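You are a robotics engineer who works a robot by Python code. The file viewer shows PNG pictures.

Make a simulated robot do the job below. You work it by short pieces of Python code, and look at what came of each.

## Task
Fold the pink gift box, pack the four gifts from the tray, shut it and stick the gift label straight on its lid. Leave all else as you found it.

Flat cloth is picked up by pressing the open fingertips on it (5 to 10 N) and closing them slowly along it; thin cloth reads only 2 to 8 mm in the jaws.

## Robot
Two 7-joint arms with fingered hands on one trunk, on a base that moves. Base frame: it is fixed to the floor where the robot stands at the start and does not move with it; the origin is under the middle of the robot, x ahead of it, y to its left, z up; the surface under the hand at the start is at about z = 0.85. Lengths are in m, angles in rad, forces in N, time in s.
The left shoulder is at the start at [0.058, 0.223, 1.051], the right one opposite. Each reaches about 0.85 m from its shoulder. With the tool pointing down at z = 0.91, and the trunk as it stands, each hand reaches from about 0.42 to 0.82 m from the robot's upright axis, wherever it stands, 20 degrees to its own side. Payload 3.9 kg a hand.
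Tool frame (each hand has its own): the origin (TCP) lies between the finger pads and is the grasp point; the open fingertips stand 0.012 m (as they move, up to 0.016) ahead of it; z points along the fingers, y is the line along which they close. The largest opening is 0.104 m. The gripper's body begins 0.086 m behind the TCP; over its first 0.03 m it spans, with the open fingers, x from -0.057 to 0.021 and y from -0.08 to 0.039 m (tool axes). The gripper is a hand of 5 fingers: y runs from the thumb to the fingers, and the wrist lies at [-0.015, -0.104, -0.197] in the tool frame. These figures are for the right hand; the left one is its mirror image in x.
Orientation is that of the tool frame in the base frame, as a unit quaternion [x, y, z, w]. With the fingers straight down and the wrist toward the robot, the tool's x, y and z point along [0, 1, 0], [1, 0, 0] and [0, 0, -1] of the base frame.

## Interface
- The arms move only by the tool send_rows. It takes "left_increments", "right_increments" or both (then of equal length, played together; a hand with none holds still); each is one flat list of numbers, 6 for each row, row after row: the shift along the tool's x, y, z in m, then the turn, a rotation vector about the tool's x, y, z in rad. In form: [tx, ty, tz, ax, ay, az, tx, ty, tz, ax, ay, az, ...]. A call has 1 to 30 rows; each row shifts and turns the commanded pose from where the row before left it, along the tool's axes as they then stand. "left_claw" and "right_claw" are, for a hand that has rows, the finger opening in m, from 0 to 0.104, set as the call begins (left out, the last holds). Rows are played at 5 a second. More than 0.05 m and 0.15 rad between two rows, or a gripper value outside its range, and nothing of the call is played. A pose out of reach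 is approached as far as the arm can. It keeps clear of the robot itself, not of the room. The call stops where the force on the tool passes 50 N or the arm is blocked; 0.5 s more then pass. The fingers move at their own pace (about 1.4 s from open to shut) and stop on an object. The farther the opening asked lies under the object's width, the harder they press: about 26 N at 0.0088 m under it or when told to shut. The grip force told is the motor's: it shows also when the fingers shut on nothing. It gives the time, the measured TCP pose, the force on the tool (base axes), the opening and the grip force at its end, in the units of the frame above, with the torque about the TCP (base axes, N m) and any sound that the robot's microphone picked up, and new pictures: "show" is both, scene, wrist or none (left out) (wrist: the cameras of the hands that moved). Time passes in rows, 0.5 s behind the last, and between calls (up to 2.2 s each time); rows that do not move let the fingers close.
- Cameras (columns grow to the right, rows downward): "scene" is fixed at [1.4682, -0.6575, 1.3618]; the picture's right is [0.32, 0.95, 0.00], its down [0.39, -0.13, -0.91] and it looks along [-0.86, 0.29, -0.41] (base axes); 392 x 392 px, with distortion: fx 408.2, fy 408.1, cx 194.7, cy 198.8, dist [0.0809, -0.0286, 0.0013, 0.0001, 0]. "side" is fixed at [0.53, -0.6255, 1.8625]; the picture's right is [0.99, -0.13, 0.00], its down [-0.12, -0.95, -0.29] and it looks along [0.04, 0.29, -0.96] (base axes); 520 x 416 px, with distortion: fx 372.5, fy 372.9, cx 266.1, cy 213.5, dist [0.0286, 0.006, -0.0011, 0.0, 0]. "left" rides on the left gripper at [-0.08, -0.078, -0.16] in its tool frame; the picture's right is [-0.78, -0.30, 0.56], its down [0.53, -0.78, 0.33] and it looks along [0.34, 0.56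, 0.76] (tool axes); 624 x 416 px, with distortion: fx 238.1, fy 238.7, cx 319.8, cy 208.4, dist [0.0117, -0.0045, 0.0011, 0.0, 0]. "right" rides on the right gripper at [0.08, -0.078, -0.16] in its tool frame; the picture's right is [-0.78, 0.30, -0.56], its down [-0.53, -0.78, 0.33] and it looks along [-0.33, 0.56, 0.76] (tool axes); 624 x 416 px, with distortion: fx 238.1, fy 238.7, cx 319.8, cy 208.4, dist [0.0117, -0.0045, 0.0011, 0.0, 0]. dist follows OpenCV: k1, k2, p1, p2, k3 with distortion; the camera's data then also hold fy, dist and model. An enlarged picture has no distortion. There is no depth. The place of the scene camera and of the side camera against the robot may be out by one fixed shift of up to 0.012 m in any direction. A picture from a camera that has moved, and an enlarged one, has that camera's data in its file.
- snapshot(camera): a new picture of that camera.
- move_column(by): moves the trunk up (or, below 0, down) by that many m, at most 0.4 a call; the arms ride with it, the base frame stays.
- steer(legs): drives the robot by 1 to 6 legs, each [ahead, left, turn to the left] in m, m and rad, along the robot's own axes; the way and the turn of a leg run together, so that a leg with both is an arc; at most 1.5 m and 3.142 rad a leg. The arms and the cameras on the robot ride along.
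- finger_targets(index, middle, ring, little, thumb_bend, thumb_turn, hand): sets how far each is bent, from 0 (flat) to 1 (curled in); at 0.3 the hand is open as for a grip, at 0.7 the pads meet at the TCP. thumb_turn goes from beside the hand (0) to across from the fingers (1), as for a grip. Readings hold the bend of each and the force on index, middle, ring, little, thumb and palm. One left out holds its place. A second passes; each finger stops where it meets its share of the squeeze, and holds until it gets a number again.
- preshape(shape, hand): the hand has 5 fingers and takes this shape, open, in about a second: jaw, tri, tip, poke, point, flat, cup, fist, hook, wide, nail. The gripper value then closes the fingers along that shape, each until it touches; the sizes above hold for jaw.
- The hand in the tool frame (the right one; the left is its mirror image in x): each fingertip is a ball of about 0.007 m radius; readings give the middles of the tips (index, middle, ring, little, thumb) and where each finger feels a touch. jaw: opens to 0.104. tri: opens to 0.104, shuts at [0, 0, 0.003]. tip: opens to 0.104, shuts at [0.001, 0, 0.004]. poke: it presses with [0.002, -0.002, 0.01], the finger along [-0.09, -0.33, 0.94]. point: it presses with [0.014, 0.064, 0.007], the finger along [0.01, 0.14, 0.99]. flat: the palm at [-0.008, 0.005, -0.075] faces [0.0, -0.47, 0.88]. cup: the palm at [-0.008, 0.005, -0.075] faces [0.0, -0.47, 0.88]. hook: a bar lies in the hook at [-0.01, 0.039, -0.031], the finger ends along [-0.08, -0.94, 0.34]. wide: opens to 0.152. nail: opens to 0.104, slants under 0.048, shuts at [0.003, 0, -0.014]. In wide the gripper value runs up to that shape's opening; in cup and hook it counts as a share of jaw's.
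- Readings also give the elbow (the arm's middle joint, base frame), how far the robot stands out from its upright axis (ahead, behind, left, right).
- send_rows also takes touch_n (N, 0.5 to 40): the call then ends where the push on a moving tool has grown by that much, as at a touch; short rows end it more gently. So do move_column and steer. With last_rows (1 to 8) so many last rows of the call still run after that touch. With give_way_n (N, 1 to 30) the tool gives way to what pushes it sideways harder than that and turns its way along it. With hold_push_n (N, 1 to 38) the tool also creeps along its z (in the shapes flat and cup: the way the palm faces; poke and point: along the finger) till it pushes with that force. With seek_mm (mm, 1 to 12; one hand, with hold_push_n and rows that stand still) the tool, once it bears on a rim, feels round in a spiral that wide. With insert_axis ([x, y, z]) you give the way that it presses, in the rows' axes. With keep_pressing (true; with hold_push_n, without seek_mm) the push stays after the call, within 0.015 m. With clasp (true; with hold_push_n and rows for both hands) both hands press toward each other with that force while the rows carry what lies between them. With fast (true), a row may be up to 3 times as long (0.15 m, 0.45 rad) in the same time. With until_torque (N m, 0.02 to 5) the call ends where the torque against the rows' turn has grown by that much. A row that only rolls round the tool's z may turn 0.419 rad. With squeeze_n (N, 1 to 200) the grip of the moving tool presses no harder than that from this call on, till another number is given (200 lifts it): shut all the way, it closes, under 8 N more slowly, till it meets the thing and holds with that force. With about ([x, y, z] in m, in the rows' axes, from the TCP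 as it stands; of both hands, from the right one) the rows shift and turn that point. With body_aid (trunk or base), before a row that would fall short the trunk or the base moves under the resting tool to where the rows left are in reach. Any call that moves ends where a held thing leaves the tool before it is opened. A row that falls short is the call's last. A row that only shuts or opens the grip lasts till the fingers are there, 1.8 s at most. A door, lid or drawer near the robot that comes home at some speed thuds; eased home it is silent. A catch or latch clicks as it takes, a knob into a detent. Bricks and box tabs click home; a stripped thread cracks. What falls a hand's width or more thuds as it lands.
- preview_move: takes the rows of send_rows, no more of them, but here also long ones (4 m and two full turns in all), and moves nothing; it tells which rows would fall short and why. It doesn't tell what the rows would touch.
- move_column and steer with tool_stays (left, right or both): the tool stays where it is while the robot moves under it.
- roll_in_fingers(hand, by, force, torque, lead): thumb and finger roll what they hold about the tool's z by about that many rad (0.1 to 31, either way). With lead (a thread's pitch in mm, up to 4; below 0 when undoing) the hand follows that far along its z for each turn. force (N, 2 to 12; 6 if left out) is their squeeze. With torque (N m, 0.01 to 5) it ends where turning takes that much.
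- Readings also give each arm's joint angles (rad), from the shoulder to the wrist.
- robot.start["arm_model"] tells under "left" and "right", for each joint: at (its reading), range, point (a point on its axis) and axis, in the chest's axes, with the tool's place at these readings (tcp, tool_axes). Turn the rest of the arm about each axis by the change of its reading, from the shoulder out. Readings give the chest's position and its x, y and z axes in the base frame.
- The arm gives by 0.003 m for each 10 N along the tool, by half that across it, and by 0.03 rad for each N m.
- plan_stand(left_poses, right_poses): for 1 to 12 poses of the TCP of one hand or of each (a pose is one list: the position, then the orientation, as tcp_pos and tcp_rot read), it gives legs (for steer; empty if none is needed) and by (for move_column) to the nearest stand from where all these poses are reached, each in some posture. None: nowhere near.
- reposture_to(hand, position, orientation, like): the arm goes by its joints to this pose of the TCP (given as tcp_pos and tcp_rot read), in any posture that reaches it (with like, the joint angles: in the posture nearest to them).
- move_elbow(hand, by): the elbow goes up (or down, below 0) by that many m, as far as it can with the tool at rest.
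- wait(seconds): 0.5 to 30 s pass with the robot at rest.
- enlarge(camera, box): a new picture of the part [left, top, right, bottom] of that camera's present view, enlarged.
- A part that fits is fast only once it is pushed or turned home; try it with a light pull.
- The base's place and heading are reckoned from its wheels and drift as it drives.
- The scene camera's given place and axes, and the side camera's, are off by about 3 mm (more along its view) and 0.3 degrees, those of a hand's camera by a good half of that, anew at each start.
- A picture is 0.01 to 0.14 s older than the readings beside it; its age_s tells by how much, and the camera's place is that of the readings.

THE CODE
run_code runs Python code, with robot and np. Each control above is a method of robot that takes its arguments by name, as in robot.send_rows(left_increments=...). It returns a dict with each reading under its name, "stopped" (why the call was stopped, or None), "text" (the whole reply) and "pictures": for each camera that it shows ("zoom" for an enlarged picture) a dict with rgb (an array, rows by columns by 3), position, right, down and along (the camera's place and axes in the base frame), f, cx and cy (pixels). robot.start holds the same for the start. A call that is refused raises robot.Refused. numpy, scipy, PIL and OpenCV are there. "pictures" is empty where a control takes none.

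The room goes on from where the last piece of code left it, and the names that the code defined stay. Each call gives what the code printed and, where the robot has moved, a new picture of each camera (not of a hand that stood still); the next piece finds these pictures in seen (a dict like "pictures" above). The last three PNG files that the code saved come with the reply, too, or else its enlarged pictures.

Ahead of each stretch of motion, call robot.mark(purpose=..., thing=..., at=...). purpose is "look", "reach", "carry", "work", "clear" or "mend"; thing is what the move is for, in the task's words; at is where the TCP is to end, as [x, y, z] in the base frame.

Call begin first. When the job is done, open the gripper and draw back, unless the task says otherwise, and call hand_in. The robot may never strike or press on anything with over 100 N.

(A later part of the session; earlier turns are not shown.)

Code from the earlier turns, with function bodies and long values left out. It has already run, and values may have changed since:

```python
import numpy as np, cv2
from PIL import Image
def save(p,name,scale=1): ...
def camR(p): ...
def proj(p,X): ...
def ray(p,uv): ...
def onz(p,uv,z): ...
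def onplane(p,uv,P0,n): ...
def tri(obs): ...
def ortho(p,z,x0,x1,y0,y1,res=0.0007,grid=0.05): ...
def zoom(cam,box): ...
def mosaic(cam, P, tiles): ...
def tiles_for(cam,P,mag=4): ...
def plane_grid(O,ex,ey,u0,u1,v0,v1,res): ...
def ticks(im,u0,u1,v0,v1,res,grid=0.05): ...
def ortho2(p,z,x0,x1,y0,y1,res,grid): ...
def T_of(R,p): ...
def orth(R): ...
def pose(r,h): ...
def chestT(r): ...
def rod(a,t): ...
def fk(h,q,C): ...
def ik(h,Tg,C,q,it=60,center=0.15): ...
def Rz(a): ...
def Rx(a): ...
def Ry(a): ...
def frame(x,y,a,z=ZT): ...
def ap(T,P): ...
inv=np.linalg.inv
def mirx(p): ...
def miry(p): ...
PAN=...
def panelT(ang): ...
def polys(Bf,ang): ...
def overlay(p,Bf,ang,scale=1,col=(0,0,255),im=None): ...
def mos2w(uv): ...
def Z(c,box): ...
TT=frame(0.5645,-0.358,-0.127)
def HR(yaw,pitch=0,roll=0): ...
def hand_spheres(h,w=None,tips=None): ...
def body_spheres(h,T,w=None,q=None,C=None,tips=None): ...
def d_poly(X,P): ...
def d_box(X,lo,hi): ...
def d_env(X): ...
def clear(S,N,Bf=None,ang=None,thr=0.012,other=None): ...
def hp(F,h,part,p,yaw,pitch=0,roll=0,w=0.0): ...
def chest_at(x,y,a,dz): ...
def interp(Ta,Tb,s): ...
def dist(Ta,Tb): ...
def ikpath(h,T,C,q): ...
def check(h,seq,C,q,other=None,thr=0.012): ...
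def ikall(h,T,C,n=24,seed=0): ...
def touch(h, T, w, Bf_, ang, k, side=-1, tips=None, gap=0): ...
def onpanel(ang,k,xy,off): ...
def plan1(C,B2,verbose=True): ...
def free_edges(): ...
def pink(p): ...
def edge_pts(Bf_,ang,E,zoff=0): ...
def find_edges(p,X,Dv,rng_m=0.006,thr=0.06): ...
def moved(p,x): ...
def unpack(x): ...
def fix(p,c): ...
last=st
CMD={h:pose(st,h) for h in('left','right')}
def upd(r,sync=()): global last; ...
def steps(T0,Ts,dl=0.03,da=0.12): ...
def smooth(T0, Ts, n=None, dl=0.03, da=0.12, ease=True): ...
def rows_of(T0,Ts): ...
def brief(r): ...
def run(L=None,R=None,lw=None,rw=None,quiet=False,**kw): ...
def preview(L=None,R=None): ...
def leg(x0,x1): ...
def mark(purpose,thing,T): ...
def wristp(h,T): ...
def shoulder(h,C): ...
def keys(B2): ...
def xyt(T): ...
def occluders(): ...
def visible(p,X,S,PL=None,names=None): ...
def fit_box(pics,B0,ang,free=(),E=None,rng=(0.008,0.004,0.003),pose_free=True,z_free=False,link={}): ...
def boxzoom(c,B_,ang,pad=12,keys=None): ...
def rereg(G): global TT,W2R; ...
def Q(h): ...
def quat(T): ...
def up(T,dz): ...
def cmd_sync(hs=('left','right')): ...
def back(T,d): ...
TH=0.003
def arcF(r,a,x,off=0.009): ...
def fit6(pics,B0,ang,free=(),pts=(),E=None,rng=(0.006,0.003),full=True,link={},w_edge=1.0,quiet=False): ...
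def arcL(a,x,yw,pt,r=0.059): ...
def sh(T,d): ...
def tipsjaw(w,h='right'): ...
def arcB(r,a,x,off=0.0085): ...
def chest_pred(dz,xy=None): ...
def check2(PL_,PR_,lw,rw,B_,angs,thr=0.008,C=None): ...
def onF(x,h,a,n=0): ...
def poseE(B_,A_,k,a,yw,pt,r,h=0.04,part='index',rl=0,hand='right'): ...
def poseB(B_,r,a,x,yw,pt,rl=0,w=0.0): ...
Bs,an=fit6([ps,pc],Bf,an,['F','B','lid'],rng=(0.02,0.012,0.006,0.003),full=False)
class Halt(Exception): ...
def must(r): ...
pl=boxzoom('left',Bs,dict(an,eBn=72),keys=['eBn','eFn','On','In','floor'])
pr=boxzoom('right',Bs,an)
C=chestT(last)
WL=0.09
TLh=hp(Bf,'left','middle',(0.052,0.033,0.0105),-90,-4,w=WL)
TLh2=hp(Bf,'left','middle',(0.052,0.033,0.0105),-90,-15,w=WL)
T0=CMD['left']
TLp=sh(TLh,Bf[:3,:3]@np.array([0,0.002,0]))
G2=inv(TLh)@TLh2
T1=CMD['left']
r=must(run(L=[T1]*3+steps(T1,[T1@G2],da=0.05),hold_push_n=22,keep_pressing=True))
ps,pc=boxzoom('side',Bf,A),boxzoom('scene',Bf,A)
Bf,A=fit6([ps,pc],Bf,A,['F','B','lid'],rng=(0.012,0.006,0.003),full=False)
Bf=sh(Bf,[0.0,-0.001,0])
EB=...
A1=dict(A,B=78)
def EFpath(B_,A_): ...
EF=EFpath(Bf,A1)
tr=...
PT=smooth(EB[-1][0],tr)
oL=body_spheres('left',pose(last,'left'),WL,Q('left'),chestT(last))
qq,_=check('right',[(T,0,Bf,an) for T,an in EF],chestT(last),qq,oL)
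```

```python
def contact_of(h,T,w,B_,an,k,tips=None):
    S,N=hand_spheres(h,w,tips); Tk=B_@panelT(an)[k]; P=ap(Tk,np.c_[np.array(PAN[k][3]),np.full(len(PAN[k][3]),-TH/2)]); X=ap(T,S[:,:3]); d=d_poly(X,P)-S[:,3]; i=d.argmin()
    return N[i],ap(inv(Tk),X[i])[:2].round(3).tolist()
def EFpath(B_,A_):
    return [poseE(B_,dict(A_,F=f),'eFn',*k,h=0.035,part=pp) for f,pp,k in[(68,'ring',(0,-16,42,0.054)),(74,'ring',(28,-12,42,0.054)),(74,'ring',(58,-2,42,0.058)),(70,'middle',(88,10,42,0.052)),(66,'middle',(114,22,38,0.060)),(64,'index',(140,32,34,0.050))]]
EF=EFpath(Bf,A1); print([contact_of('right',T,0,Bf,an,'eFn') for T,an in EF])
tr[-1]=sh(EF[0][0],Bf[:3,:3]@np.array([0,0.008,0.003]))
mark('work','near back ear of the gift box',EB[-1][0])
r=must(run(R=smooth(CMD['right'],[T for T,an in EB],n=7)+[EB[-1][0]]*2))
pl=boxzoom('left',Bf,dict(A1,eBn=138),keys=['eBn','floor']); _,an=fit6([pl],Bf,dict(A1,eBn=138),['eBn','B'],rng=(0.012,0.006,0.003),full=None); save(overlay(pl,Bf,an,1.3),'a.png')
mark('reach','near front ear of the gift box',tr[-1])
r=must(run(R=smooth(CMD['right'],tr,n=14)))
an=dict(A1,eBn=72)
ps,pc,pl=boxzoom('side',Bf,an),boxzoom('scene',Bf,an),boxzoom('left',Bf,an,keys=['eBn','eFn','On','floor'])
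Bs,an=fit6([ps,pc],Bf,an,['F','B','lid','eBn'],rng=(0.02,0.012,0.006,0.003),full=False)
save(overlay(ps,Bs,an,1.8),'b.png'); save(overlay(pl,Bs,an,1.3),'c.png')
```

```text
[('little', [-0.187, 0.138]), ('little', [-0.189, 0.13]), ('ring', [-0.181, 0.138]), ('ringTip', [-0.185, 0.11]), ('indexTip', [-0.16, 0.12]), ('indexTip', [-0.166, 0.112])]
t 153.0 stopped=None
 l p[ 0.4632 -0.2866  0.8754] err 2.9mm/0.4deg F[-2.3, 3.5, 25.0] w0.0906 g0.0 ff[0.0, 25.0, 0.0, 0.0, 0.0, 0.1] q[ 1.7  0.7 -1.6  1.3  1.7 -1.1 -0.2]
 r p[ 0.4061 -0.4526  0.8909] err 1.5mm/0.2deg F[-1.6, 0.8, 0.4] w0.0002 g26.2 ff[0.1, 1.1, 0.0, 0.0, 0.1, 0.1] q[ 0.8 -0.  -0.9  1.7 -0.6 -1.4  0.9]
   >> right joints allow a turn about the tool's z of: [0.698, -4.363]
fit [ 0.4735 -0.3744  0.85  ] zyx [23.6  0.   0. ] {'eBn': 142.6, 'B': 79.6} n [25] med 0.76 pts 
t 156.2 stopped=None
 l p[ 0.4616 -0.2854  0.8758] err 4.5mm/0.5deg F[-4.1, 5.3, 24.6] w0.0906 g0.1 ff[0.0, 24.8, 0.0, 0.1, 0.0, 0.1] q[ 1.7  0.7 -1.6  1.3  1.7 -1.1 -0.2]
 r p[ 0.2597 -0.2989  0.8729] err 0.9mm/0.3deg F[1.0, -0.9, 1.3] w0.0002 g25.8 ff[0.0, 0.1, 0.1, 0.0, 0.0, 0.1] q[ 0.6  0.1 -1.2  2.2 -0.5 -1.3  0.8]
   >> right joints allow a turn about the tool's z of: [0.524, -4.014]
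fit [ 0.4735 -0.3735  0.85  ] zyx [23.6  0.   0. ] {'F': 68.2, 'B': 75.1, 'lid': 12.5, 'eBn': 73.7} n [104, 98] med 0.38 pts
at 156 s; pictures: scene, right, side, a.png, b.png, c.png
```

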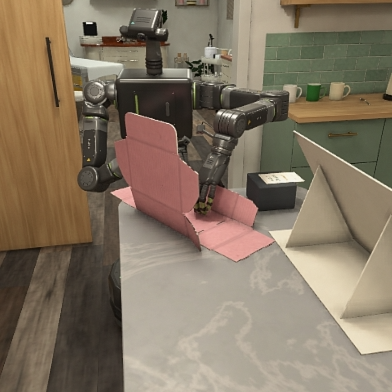

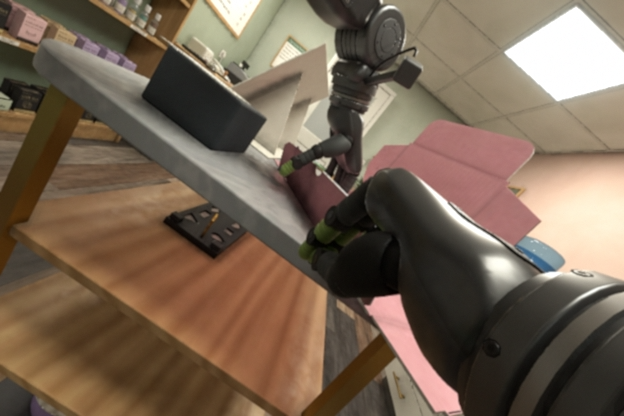

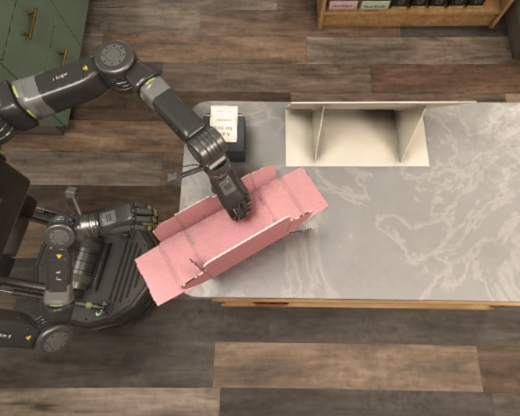

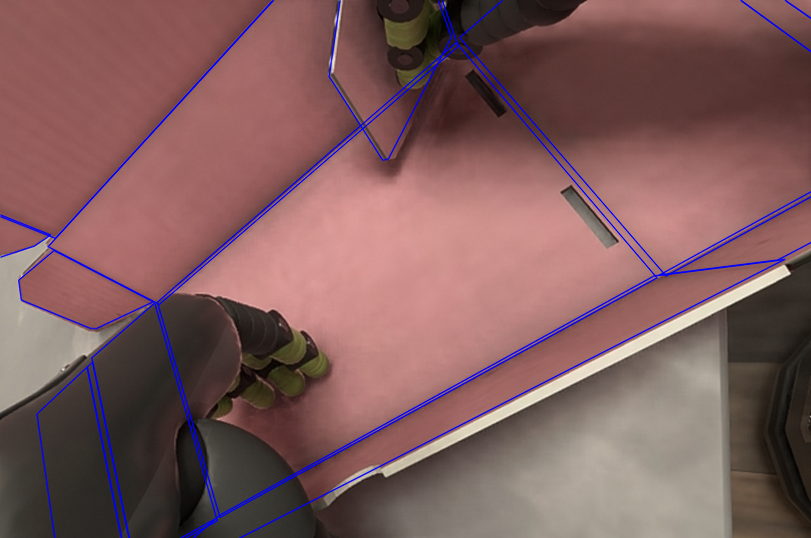

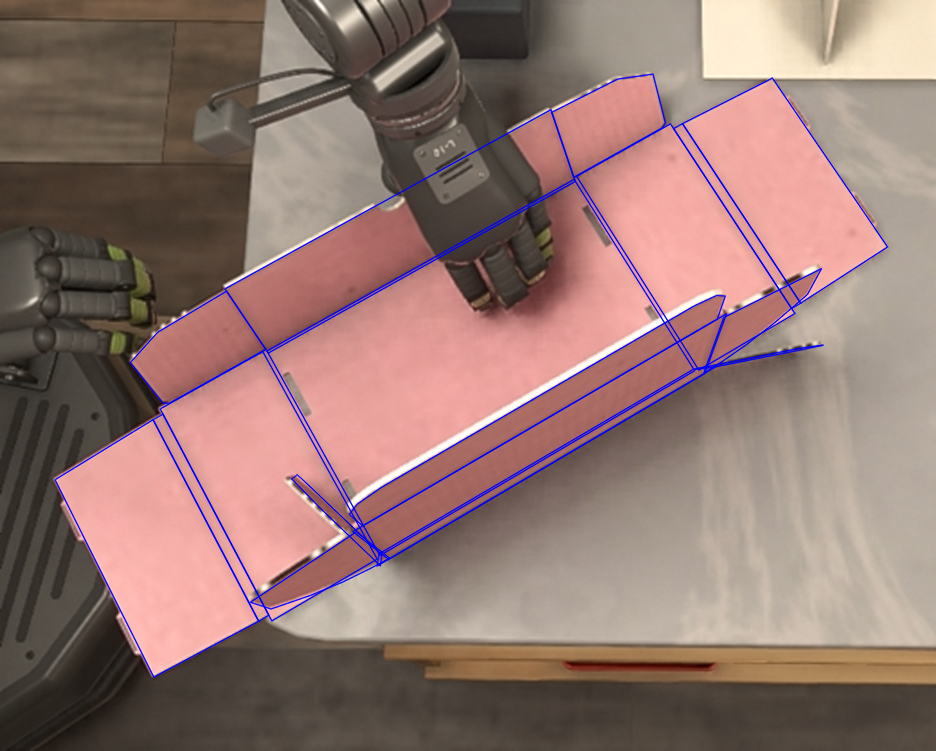

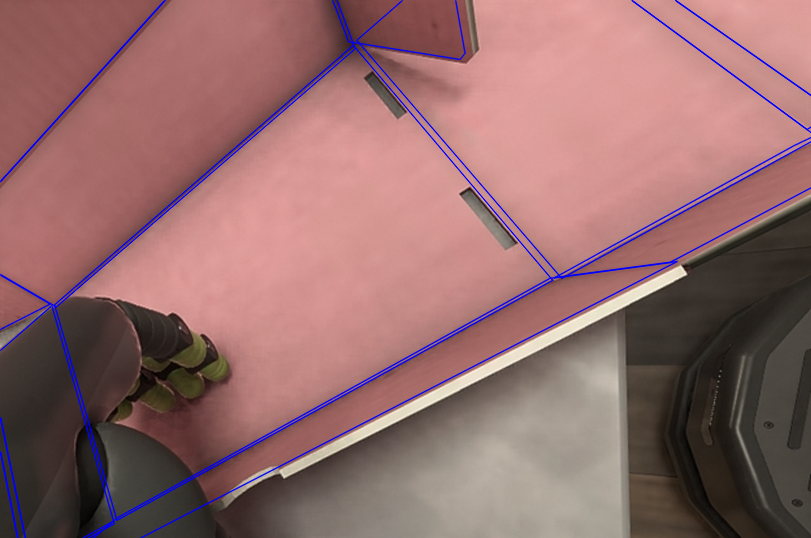

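```python
A=dict(A1,B=75,lid=12.5,eBn=73); A1=A
def EFpath(B_,A_):
    return [poseE(B_,dict(A_,F=f),'eFn',*k,h=0.035,part=pp) for f,pp,k in[(68,'ring',(0,-18,42,0.044)),(74,'ring',(28,-14,42,0.044)),(74,'ring',(58,-4,42,0.050)),(70,'middle',(88,8,42,0.047)),(66,'middle',(114,20,38,0.062)),(64,'index',(142,30,34,0.052))]]
EF=EFpath(Bf,A); print([contact_of('right',T,0,Bf,an,'eFn') for T,an in EF])
qq,_=check('right',[(T,0,Bf,an) for T,an in EF],chestT(last),Q('right'),body_spheres('left',pose(last,'left'),WL,Q('left'),chestT(last)))
mark('work','near front ear of the gift box',EF[-1][0])
r=must(run(R=smooth(CMD['right'],[T for T,an in EF],n=15)+[EF[-1][0]]*2))
an=dict(A,eFn=140,F=66)
ps,pl=boxzoom('side',Bf,an),boxzoom('left',Bf,an,keys=['eBn','eFn','On','floor'])
Bs,an=fit6([ps,pl],Bf,an,['F','eFn'],rng=(0.02,0.012,0.006,0.003),full=None)
save(overlay(ps,Bs,an,1.8),'b.png'); save(overlay(pl,Bs,an,1.3),'c.png')
```

```text
[('little', [-0.177, 0.138]), ('little', [-0.184, 0.14]), ('ring', [-0.173, 0.138]), ('ring', [-0.185, 0.123]), ('indexTip', [-0.162, 0.12]), ('indexTip', [-0.168, 0.112])]
r ok [ 0.6  0.1 -1.1  2.1 -0.5 -1.3  0.8] elz 0.79 ['little-eFn 0']
r ok [ 0.6  0.2 -1.1  2.2 -0.3 -1.2  0.8] elz 0.80 ['little-eFn 0']
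r ok [ 0.7  0.4 -1.   2.2 -0.  -1.   0.7] elz 0.83 ['ring-eFn -0']
r ok [ 0.9  0.5 -1.   2.   0.4 -0.7  0.6] elz 0.88 ['ring-eFn 0']
r ok [ 1.3  0.6 -1.3  1.8  1.  -0.4  0.3] elz 0.97 ['indexTip-eFn -0']
r ok [ 1.5  0.5 -1.5  1.6  1.8 -0.3 -0.5] elz 1.02 ['indexTip-eFn -0']
t 160.4 stopped=None
 l p[ 0.4628 -0.2864  0.8753] err 3.1mm/0.5deg F[-4.0, 4.8, 26.0] w0.0904 g0.1 ff[0.0, 25.4, 0.1, 0.1, 0.0, 0.0] q[ 1.7  0.7 -1.6  1.3  1.7 -1.1 -0.2]
 r p[ 0.3805 -0.3625  0.902 ] err 1.8mm/0.3deg F[-0.2, -0.5, 0.7] w0.0002 g25.3 ff[0.0, 0.0, 0.0, 0.0, 0.0, 0.0] q[ 1.5  0.5 -1.5  1.6  1.8 -0.4 -0.4]
   >> right joints allow a turn about the tool's z of: [0.0, -2.618]
fit [ 0.4735 -0.3744  0.85  ] zyx [23.6  0.  -0. ] {'F': 63.4, 'eFn': 138.7} n [89, 18] med 0.94 pts
at 160 s; pictures: scene, right, side, b.png, c.png
```

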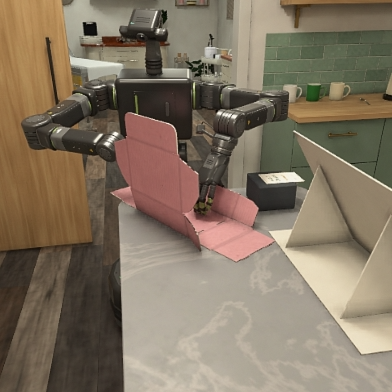

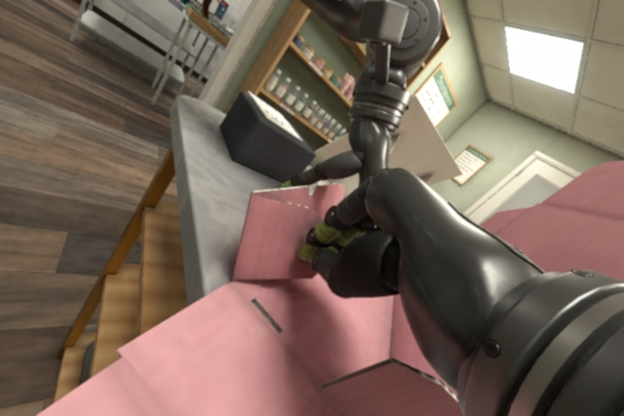

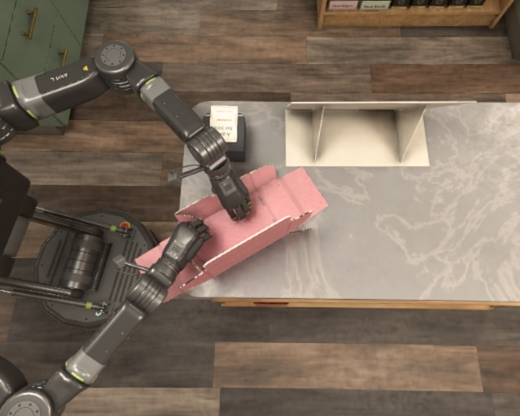

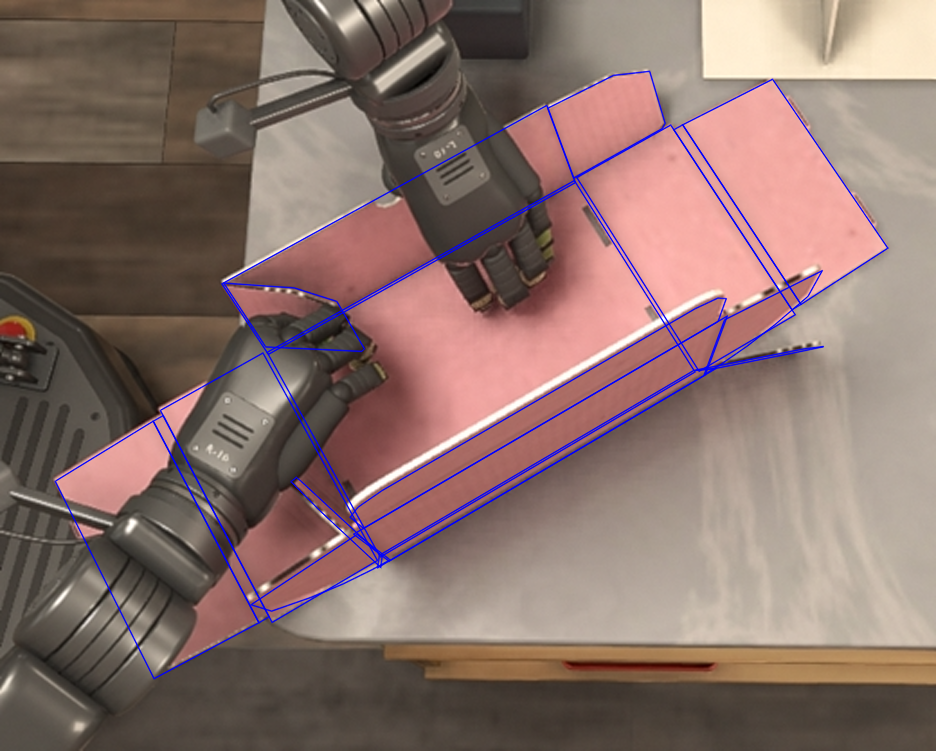

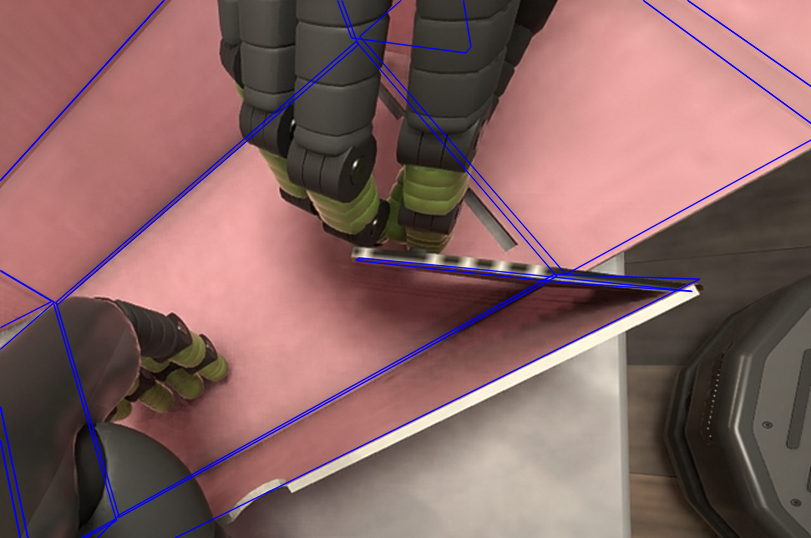

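```python
A=dict(A,F=66,eFn=71)
def poseS(B_,A_,o,t,pt,w,r=0.052,s='n',hand='right',yw=0,y=-0.003):
    sx=-1 if s=='n' else 1; an=dict(A_); an.update({'O'+s:o,'S'+s:t/2,'I'+s:t/2})
    if o>60: an.update({'eF'+s:90,'eB'+s:90})
    return touch(hand,hp(B_,hand,'middle',onpanel(an,'I'+s,(sx*(0.2+r),y),-0.01),yw+(0 if s=='n' else 180),pt,w=w),w,B_,an,'I'+s,gap=0.0003),w,an
WS=0.066
KS=[poseS(Bf,A,*k) for k in[(0,0,84,WS,0.045),(20,0,78,WS,0.047),(40,2,71,WS,0.05),(60,4,64,WS),(78,6,58,WS),(91,10,54,WS),(92,35,48,WS),(92,62,40,WS),(91,90,31,WS),(90,122,21,0.053,0.050),(90,152,9,0.035,0.049),(90,180,1,0.010,0.048)]]
way=[hp(Bf,'right','tcp',(-0.135,0.03,0.055),20,38),hp(Bf,'right','tcp',(-0.21,0.012,0.05),8,50),hp(Bf,'right','tcp',(-0.295,0.005,0.012),2,68),hp(Bf,'right','tcp',(-0.295,0.008,-0.04),0,82),up(KS[0][0],-0.01)]
PT=smooth(CMD['right'],way); print(len(PT))
C=chestT(last); oL=body_spheres('left',pose(last,'left'),WL,Q('left'),C)
qq,_=check('right',[(T,0 if i<9 else min(WS,0.015*(i-8)),Bf,A) for i,T in enumerate(PT)][2:],C,Q('right'),oL,thr=0.008)
qq,_=check('right',[(T,w,Bf,an) for T,w,an in KS],C,qq,oL,thr=0.008)
for T,w,an in KS: print(ap(inv(Bf)@T,tipsjaw(w))[[1,4]].round(3).tolist())
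preview(R=way+[k[0] for k in KS])
```

```text
15
r ok [ 1.3  0.7 -1.4  1.9  0.9 -0.3  0.4] elz 0.99 ['index-eFn -9', 'little-eBn 6']
r ok [ 1.2  0.8 -1.2  2.   0.7 -0.4  0.5] elz 0.95 ['littleTip-eBn 7']
r ok [ 1.   0.8 -1.1  2.1  0.5 -0.4  0.6] elz 0.92 []
r ok [ 0.7  0.8 -0.9  2.2  0.3 -0.4  0.6] elz 0.89 []
r ok [ 0.5  0.8 -0.8  2.2  0.2 -0.3  0.7] elz 0.87 []
r ok [ 0.2  0.8 -0.6  2.3  0.1 -0.1  0.7] elz 0.85 []
r ok [ 0.   0.8 -0.4  2.2 -0.   0.   0.6] elz 0.83 []
r ok [-0.1  0.7 -0.4  2.2 -0.1  0.2  0.6] elz 0.81 []
r ok [-0.1  0.5 -0.4  2.1 -0.1  0.4  0.5] elz 0.80 ['middleTip-In 8']
r ok [-0.1  0.5 -0.4  1.9 -0.1  0.6  0.5] elz 0.78 ['middleTip-In 8']
r ok [-0.1  0.4 -0.4  1.8 -0.1  0.7  0.5] elz 0.78 []
r ok [-0.1  0.4 -0.4  1.7 -0.1  0.7  0.4] elz 0.77 []
r ok [ 0.   0.3 -0.4  1.7 -0.1  0.7  0.4] elz 0.76 []
r ok [ 0.   0.3 -0.4  1.7 -0.1  0.7  0.4] elz 0.76 ['ring-In 0']
r ok [-0.   0.4 -0.4  2.  -0.1  0.4  0.5] elz 0.78 ['middle-In 0']
r ok [ 0.1  0.5 -0.5  2.2 -0.1  0.   0.6] elz 0.79 ['middleTip-In 0']
r ok [ 0.4  0.6 -0.6  2.2  0.  -0.3  0.6] elz 0.81 ['middleTip-In 0']
r ok [ 0.6  0.6 -0.7  2.2  0.1 -0.5  0.6] elz 0.84 ['middleTip-In 0']
r ok [ 0.8  0.5 -0.8  2.1  0.2 -0.6  0.6] elz 0.85 ['middleTip-In 0']
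r ok [ 0.9  0.5 -0.9  2.   0.3 -0.7  0.6] elz 0.88 ['middleTip-In 0']
r ok [ 1.   0.4 -0.9  1.9  0.4 -0.8  0.6] elz 0.90 ['thumbTip-On 7', 'middleTip-In 0']
r ok [ 1.1  0.4 -1.   1.9  0.6 -0.9  0.6] elz 0.92 ['thumbTip-On 3', 'middleTip-In 0']
r ok [ 1.3  0.3 -1.   1.7  0.8 -1.1  0.5] elz 0.97 ['thumbTip-Sn 3', 'thumbTip-In 0']
r ok [ 1.4  0.2 -1.1  1.5  0.9 -1.2  0.4] elz 0.99 ['thumb-Sn 8', 'thumbTip-In 0', 'index-other:index 31']
r ok [ 1.4  0.2 -1.2  1.4  1.  -1.3  0.4] elz 0.99 ['thumb-On 7', 'thumb-Sn 0', 'thumb-In 0']
[[-0.245, -0.003, -0.019], [-0.255, 0.008, -0.099]]
[[-0.244, -0.003, 0.033], [-0.262, 0.008, -0.046]]
[[-0.224, -0.003, 0.081], [-0.252, 0.008, 0.005]]
[[-0.19, -0.003, 0.115], [-0.227, 0.008, 0.043]]
[[-0.149, -0.003, 0.132], [-0.194, 0.008, 0.064]]
[[-0.115, -0.003, 0.135], [-0.164, 0.008, 0.071]]
[[-0.089, -0.003, 0.129], [-0.145, 0.008, 0.07]]
[[-0.069, -0.003, 0.112], [-0.132, 0.008, 0.061]]
[[-0.06, -0.003, 0.089], [-0.13, 0.008, 0.048]]
[[-0.037, -0.003, 0.106], [-0.101, 0.008, 0.083]]
[[-0.039, -0.003, 0.06], [-0.089, 0.008, 0.054]]
[[-0.062, -0.003, 0.028], [-0.087, 0.008, 0.029]]
every row is in reach
at 160 s; pictures: scene, side
```

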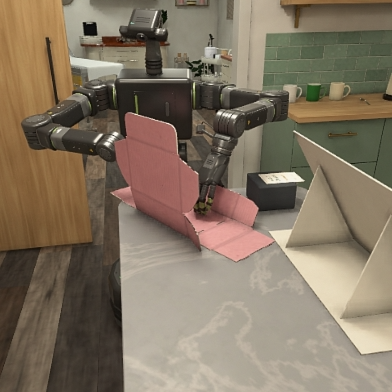

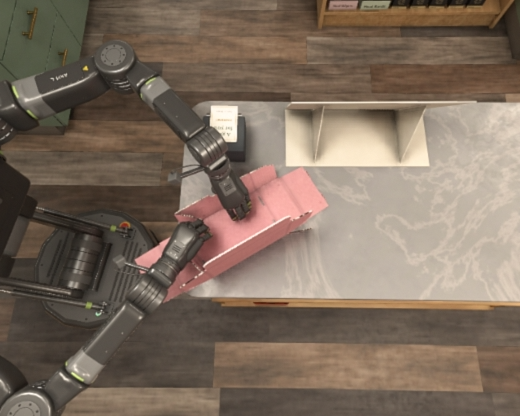

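```python
mark('reach','near side wall of the gift box',PT[-1])
r=must(run(R=PT[:9],quiet=True))
r=must(run(R=PT[9:],rw=WS,quiet=True))
an=dict(A); ps,pl=boxzoom('side',Bf,an),boxzoom('left',Bf,an,keys=['eBn','eFn','On','floor'])
Bs,an=fit6([ps],Bf,an,['F','eFn','eBn','On'],rng=(0.015,0.008,0.003),full=False); save(overlay(ps,Bs,an,1.6),'a.png')
if an['eFn']<58 or an['eBn']<58 or dist(Bs,Bf)[0]>0.005: raise Halt('look first')
mark('work','near side wall of the gift box',KS[5][0])
r=must(run(R=smooth(CMD['right'],[k[0] for k in KS[:6]],n=16)))
an=dict(KS[5][2])
ps,pc,pl=boxzoom('side',Bf,an),boxzoom('scene',Bf,an),boxzoom('left',Bf,an,keys=['eBn','eFn','On','In','floor'])
Bs,an=fit6([ps,pc,pl],Bf,an,['F','B','On','Sn'],link={'In':'Sn'},rng=(0.012,0.006,0.003),full=False)
save(overlay(ps,Bs,an,1.8),'b.png'); save(overlay(pl,Bs,an,1.5),'c.png')
```

```text
fit [ 0.4734 -0.3731  0.85  ] zyx [23.5  0.   0. ] {'F': 64.0, 'eFn': 72.2, 'eBn': 65.3, 'On': 2.3} n [99] med 0.26 pts 
t 169.1 stopped=None
 l p[ 0.4629 -0.2865  0.8752] err 2.9mm/0.6deg F[-2.1, 4.3, 23.3] w0.0905 g0.1 ff[0.0, 23.8, 0.0, 0.1, 0.0, 0.0] q[ 1.7  0.7 -1.6  1.3  1.7 -1.1 -0.2]
 r p[ 0.3393 -0.4245  0.955 ] err 0.7mm/0.3deg F[-0.3, 0.4, -0.1] w0.0663 g0.1 ff[0.8, 0.0, 0.0, 0.0, 0.0, 0.0] q[ 0.8  0.5 -0.8  2.1  0.2 -0.6  0.6]
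   >> right joints allow a turn about the tool's z of: [0.873, -4.363]
fit [ 0.4736 -0.373   0.85  ] zyx [23.4  0.   0. ] {'F': 62.5, 'B': 74.8, 'On': 88.5, 'Sn': 7.3} n [92, 92, 22] med 0.41 pts
at 169 s; pictures: scene, right, side, a.png, b.png, c.png
```

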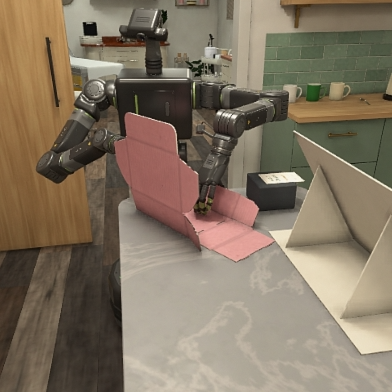

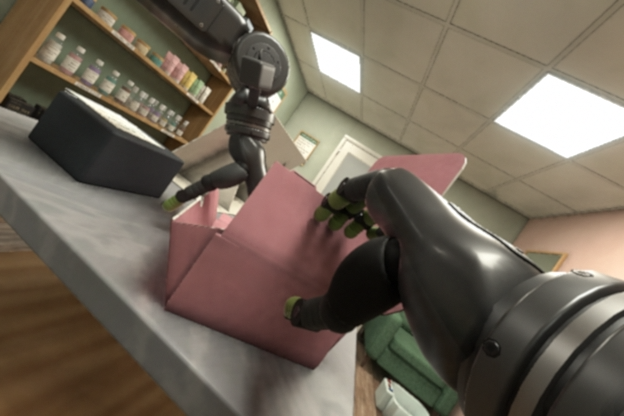

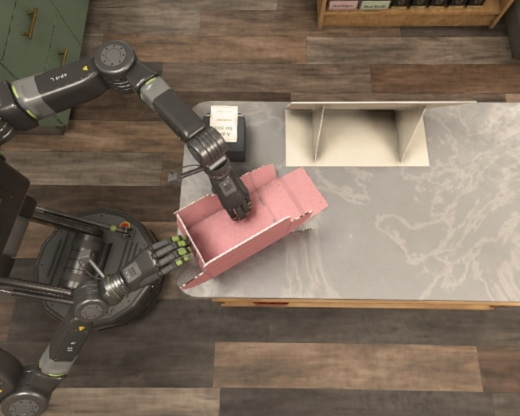

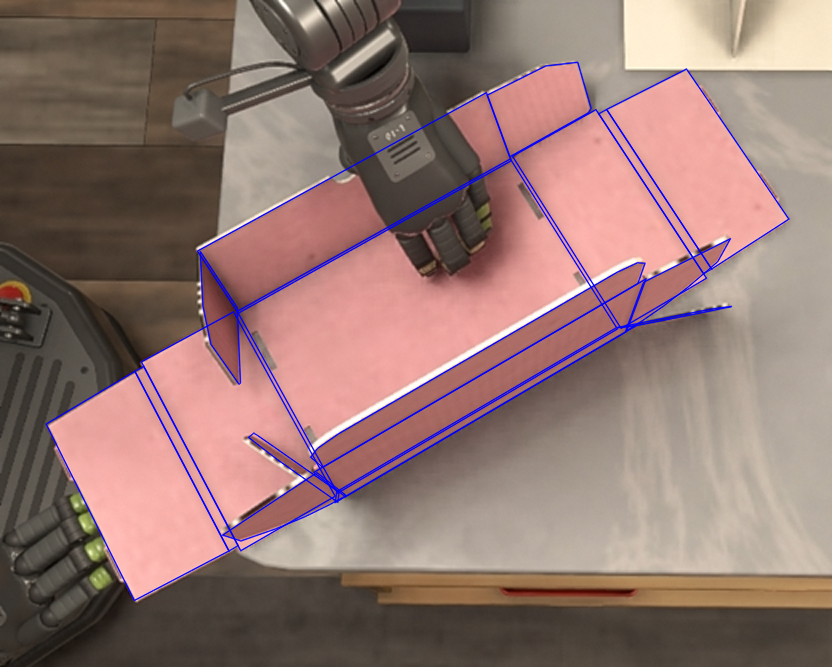

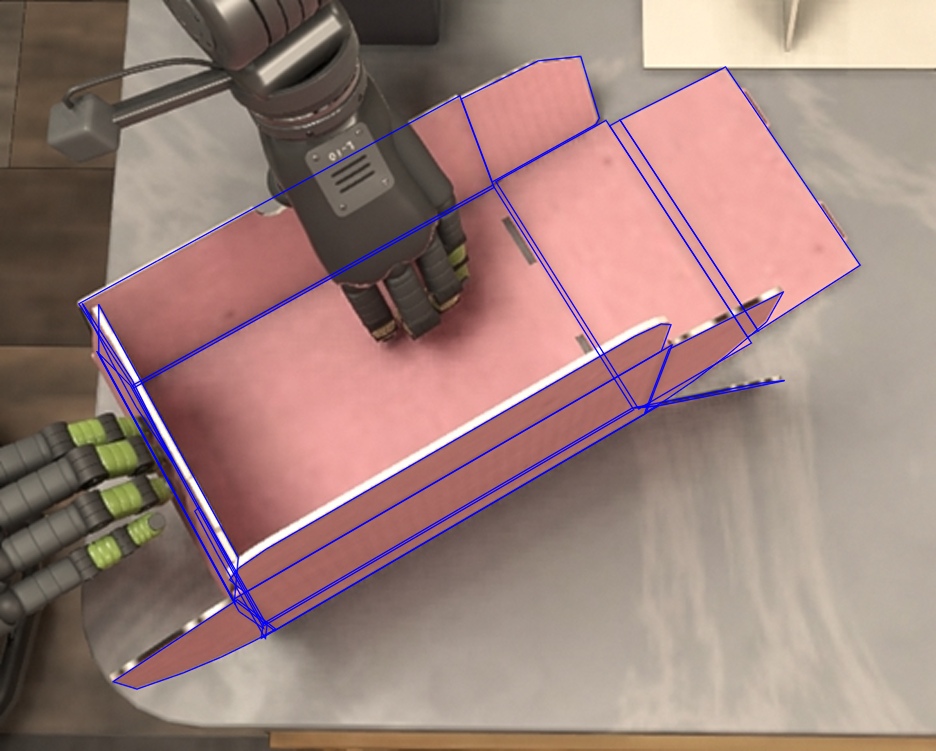

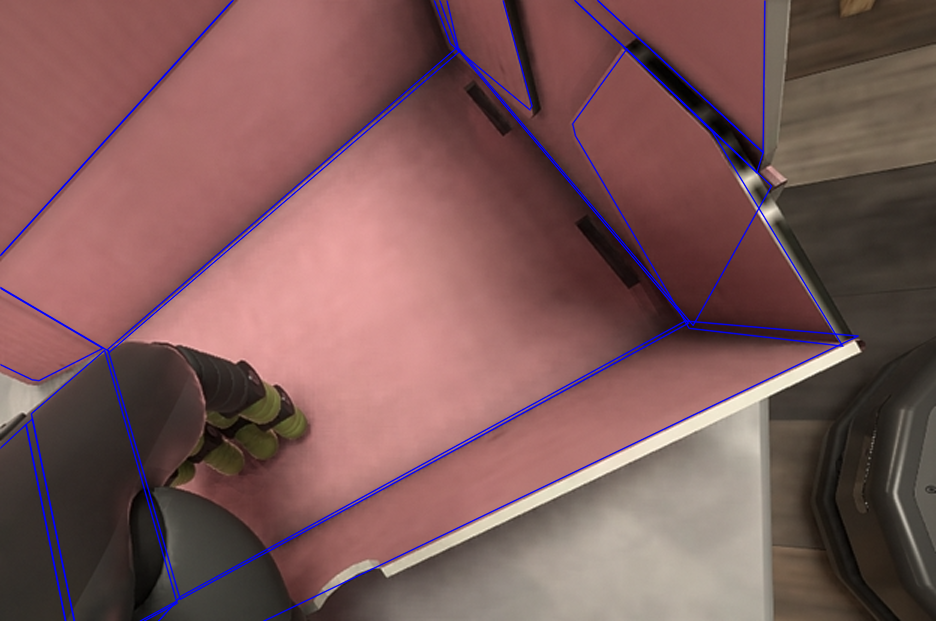

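```python
import inspect
an=KS[5][2]; print(an)
ims=[]
for c in ['scene','side']:
    p=boxzoom(c,Bf,an,keys=['floor','F','B','On','In','lid']); ims.append(cv2.resize(p['rgb'],(700,int(700*p['rgb'].shape[0]/p['rgb'].shape[1]))))
H=max(i.shape[0] for i in ims); Image.fromarray(np.hstack([np.pad(i,((0,H-i.shape[0]),(0,0),(0,0))) for i in ims])).save('a.png')
for c,n in (('left','b.png'),('right','c.png')):
    p=fix(robot.snapshot(camera=c)['pictures'][c],c); Image.fromarray(cv2.resize(p['rgb'],None,fx=2,fy=2,interpolation=cv2.INTER_CUBIC)).save(n)
print({k:v for k,v in last.items() if k not in('pictures','text')})
```

```text
{'F': 66, 'B': 75, 'lid': 12.5, 'eBn': 90, 'eBp': -19, 'eFn': 90, 'On': 91, 'Sn': 5.0, 'In': 5.0}
{'stopped': None, 't': 169.1, 'left_tcp_pos': [0.4629, -0.2865, 0.8752], 'left_tcp_rot': [0.968, 0.226, -0.019, -0.104], 'left_contact_force': [-2.1, 4.3, 23.3], 'left_still pressing with': 22, 'left_wrist_torque': [-0.87, -0.61, 0.02], 'left_grip_width': 0.0905, 'left_grasp_force': 0.1, 'left_shape': 'jaw', 'left_bend': [0.36, 0.36, 0.35, 0.37, 0.34, 0.98], 'left_finger forces': [0.0, 23.8, 0.0, 0.1, 0.0, 0.0], 'left_fingertips': [[-0.0065, 0.0516, 0.0046], [0.011, 0.0516, 0.0049], [0.028, 0.0532, 0.001], [0.0433, 0.0511, -0.0156], [0.0007, -0.0532, 0.003]], 'left_touch': [None, [0.008, 0.0531, 0.0111], None, None, None], 'left_joint angles': [1.747, 0.667, -1.6, 1.319, 1.665, -1.147, -0.171], 'left_elbow': [0.2579, 0.0067, 1.0911], 'right_tcp_pos': [0.3393, -0.4245, 0.955], 'right_tcp_rot': [0.487, 0.747, 0.378, 0.25], 'right_contact_force': [-0.3, 0.4, -0.1], 'right_wrist_torque': [0.0, -0.07, 0.01], 'right_grip_width': 0.0663, 'right_grasp_force': 0.1, 'right_shape': 'jaw', 'right_bend': [0.45, 0.44, 0.45, 0.44, 0.44, 0.99], 'right_finger forces': [0.8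, 0.0, 0.0, 0.0, 0.0, 0.0], 'right_fingertips': [[0.006, 0.04, 0.0047], [-0.0105, 0.0414, 0.0036], [-0.0268, 0.0403, 0.0006], [-0.0415, 0.0429, -0.0127], [0.0004, -0.0416, 0.003]], 'right_touch': [[0.0105, 0.0437, 0.0117], None, None, None, None], 'right_joint angles': [0.77, 0.501, -0.782, 2.108, 0.22, -0.614, 0.593], 'right_elbow': [-0.0557, -0.7068, 0.8491], "right joints allow a turn about the tool's z of": [0.873, -4.363], 'trunk travel left (down, up)': [-0.198, 0.193], 'robot x, y, heading': [-0.1685, -0.2923, -0.308], 'stands out': [0.68, 0.417, 0.478, 0.444], 'chest position': [-0.161, -0.289, 1.0818], 'chest axes': [[0.9453, -0.2987, -0.1315], [0.3013, 0.9535, -0.0001], [0.1254, -0.0395, 0.9913]]}
at 169 s; pictures: a.png, b.png, c.png
```

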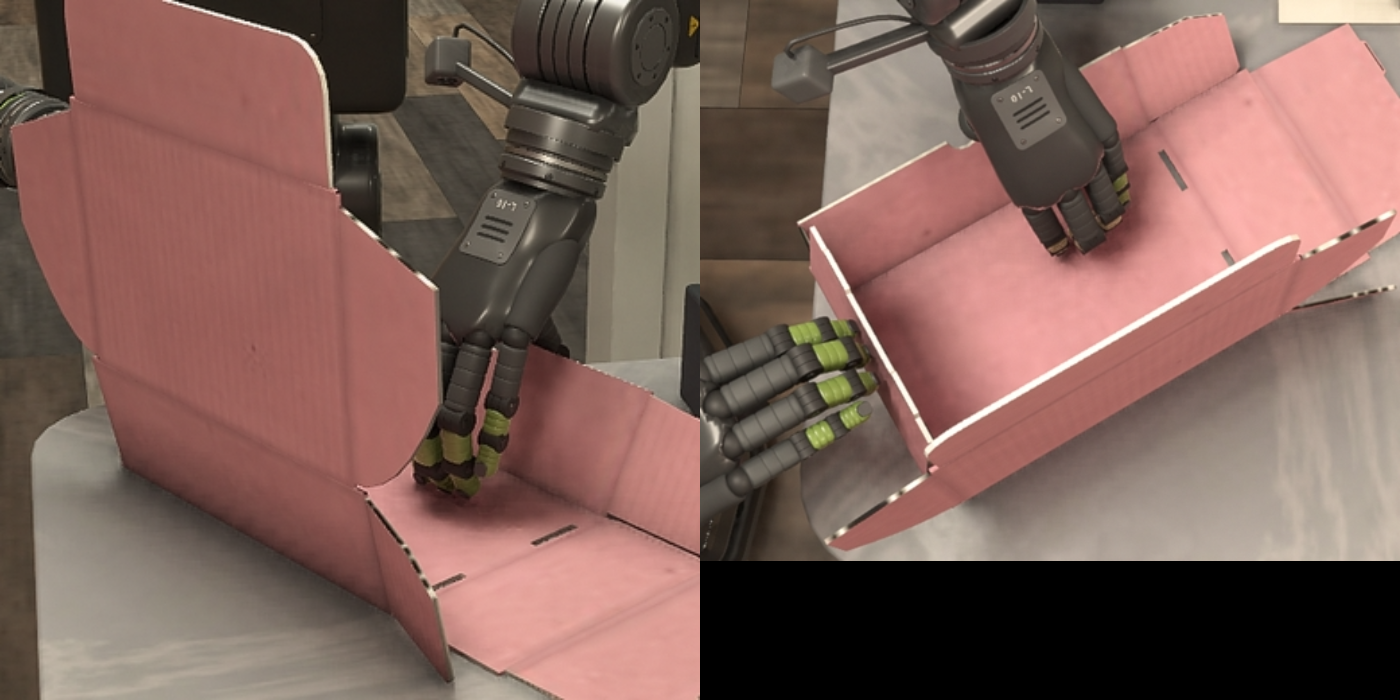

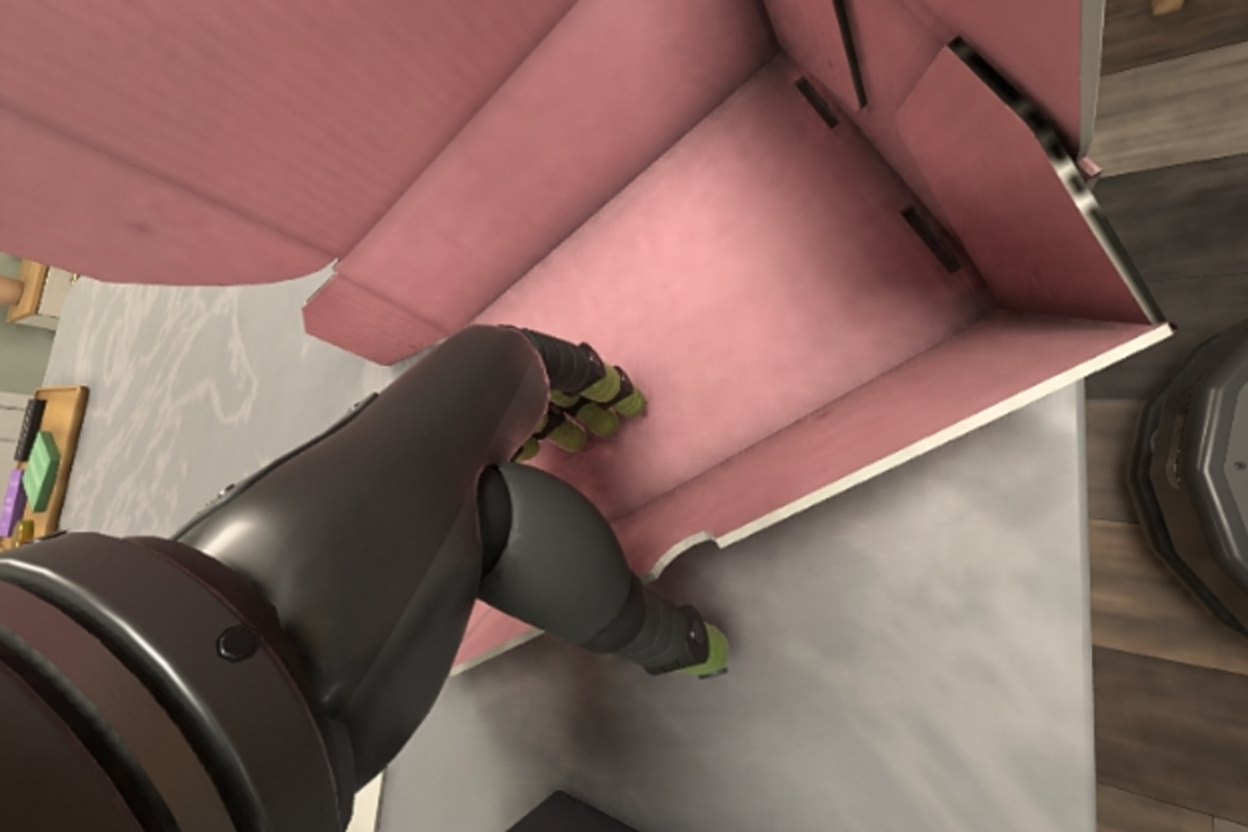

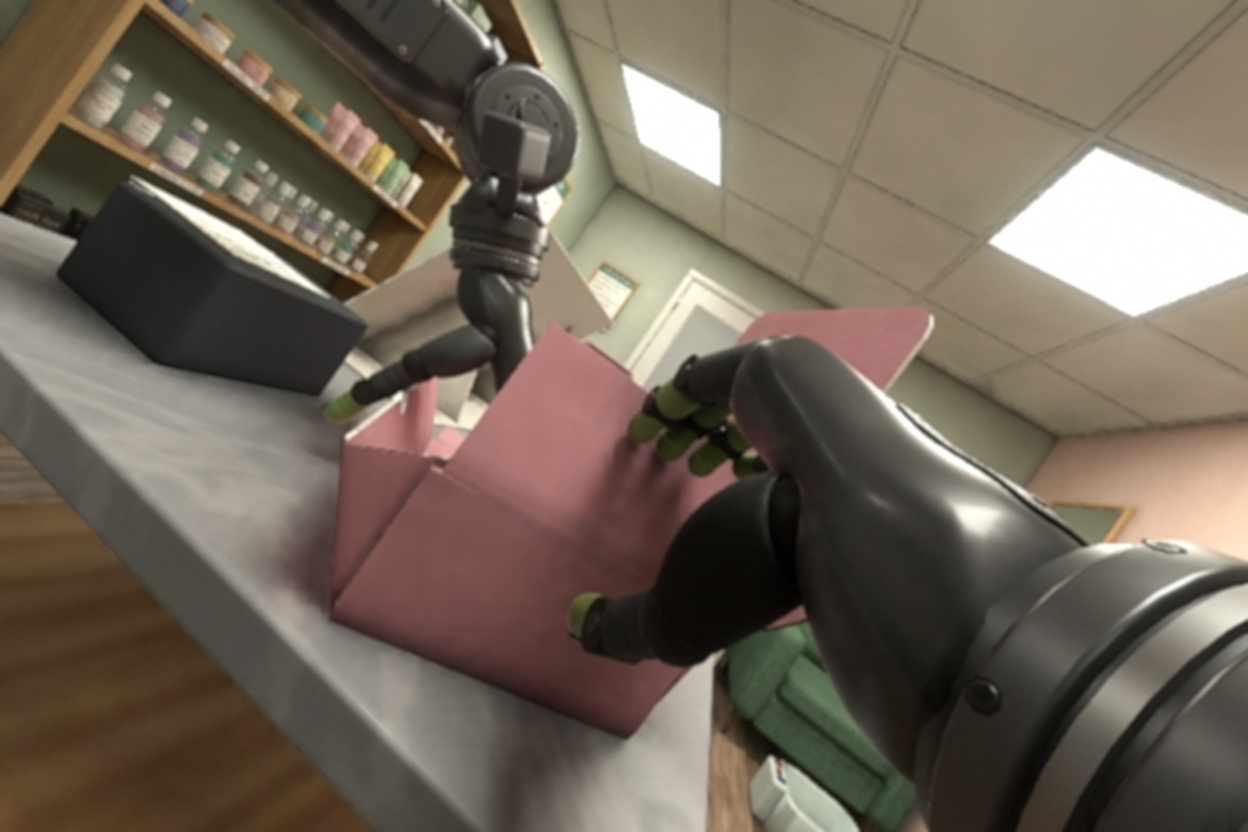

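```python
for i in (5,6,7,8):
    T,w,an=KS[i]; print(i,w,ap(inv(Bf)@T,tipsjaw(w,'right'))[[1,4]].round(4).tolist(), contact_of('right',T,w,Bf,an,'In'))
P=smooth(CMD['right'],[KS[6][0],KS[7][0],KS[8][0]],n=10)
mark('work','near inner wall of the gift box',P[-1])
r=must(run(R=P))
an=dict(KS[8][2])
ims=[]
for c in ['side']:
    p=boxzoom(c,Bf,an,keys=['floor','F','B','On','In']); save(p,'a.png',1)
```

```text
5 0.066 [[-0.1154, -0.003, 0.1355], [-0.1642, 0.008, 0.0708]] ('middleTip', [-0.252, -0.003])
6 0.066 [[-0.0894, -0.003, 0.1292], [-0.1448, 0.008, 0.07]] ('middleTip', [-0.252, -0.003])
7 0.066 [[-0.0693, -0.003, 0.1123], [-0.1323, 0.008, 0.0614]] ('middleTip', [-0.252, -0.003])
8 0.066 [[-0.0601, -0.003, 0.0885], [-0.1303, 0.008, 0.0481]] ('middleTip', [-0.252, -0.003])
t 171.7 stopped=None
 l p[ 0.4628 -0.2864  0.8757] err 3.3mm/0.5deg F[-2.4, 4.8, 24.9] w0.0912 g0.1 ff[0.0, 24.7, 0.0, 0.1, 0.0, 0.0] q[ 1.7  0.7 -1.6  1.3  1.7 -1.1 -0.2]
 r p[ 0.3822 -0.4061  0.9256] err 4.6mm/0.9deg F[-0.8, 0.4, 6.7] w0.0682 g0.0 ff[0.7, 5.4, 0.0, 0.0, 0.0, 0.0] q[ 1.1  0.4 -0.9  1.9  0.5 -1.   0.5]
   >> right joints allow a turn about the tool's z of: [1.745, -3.316]
at 172 s; pictures: scene, right, side, a.png
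```

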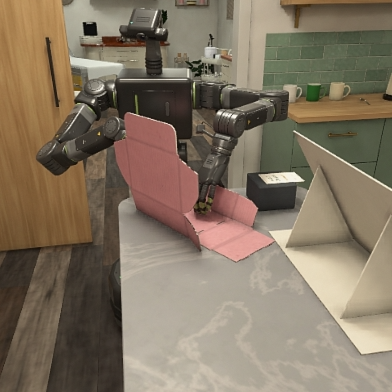

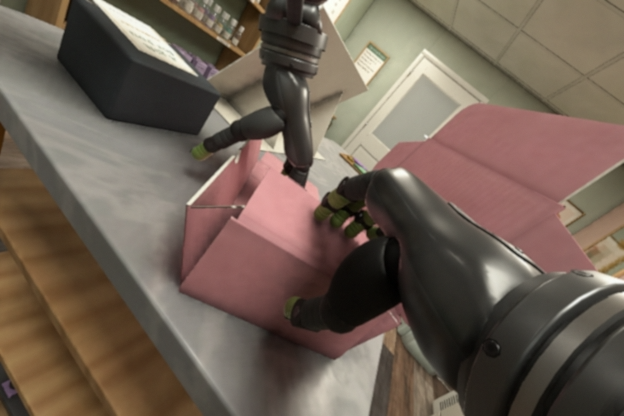

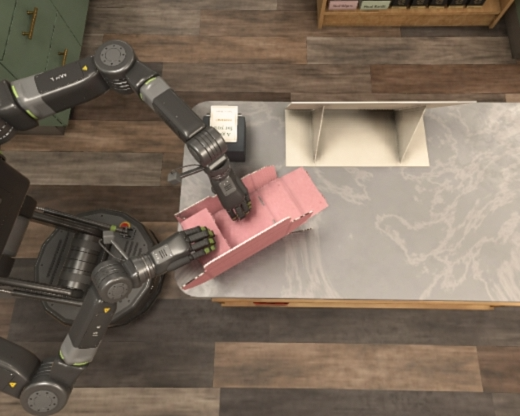

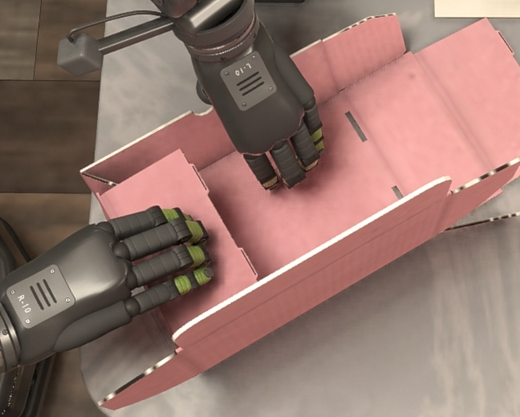

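```python
an=dict(KS[8][2]); an['F']=68
pl=boxzoom('left',Bf,an,keys=['On','In','eFn','eBn'],pad=25); pr=boxzoom('right',Bf,an,keys=['On','In','eFn'],pad=15); ps=boxzoom('side',Bf,an,keys=['On','In','eFn','F'],pad=5)
save(pl,'a.png',2); save(pr,'b.png',2); save(ps,'c.png',2)
```

```text
at 172 s; pictures: a.png, b.png, c.png
```

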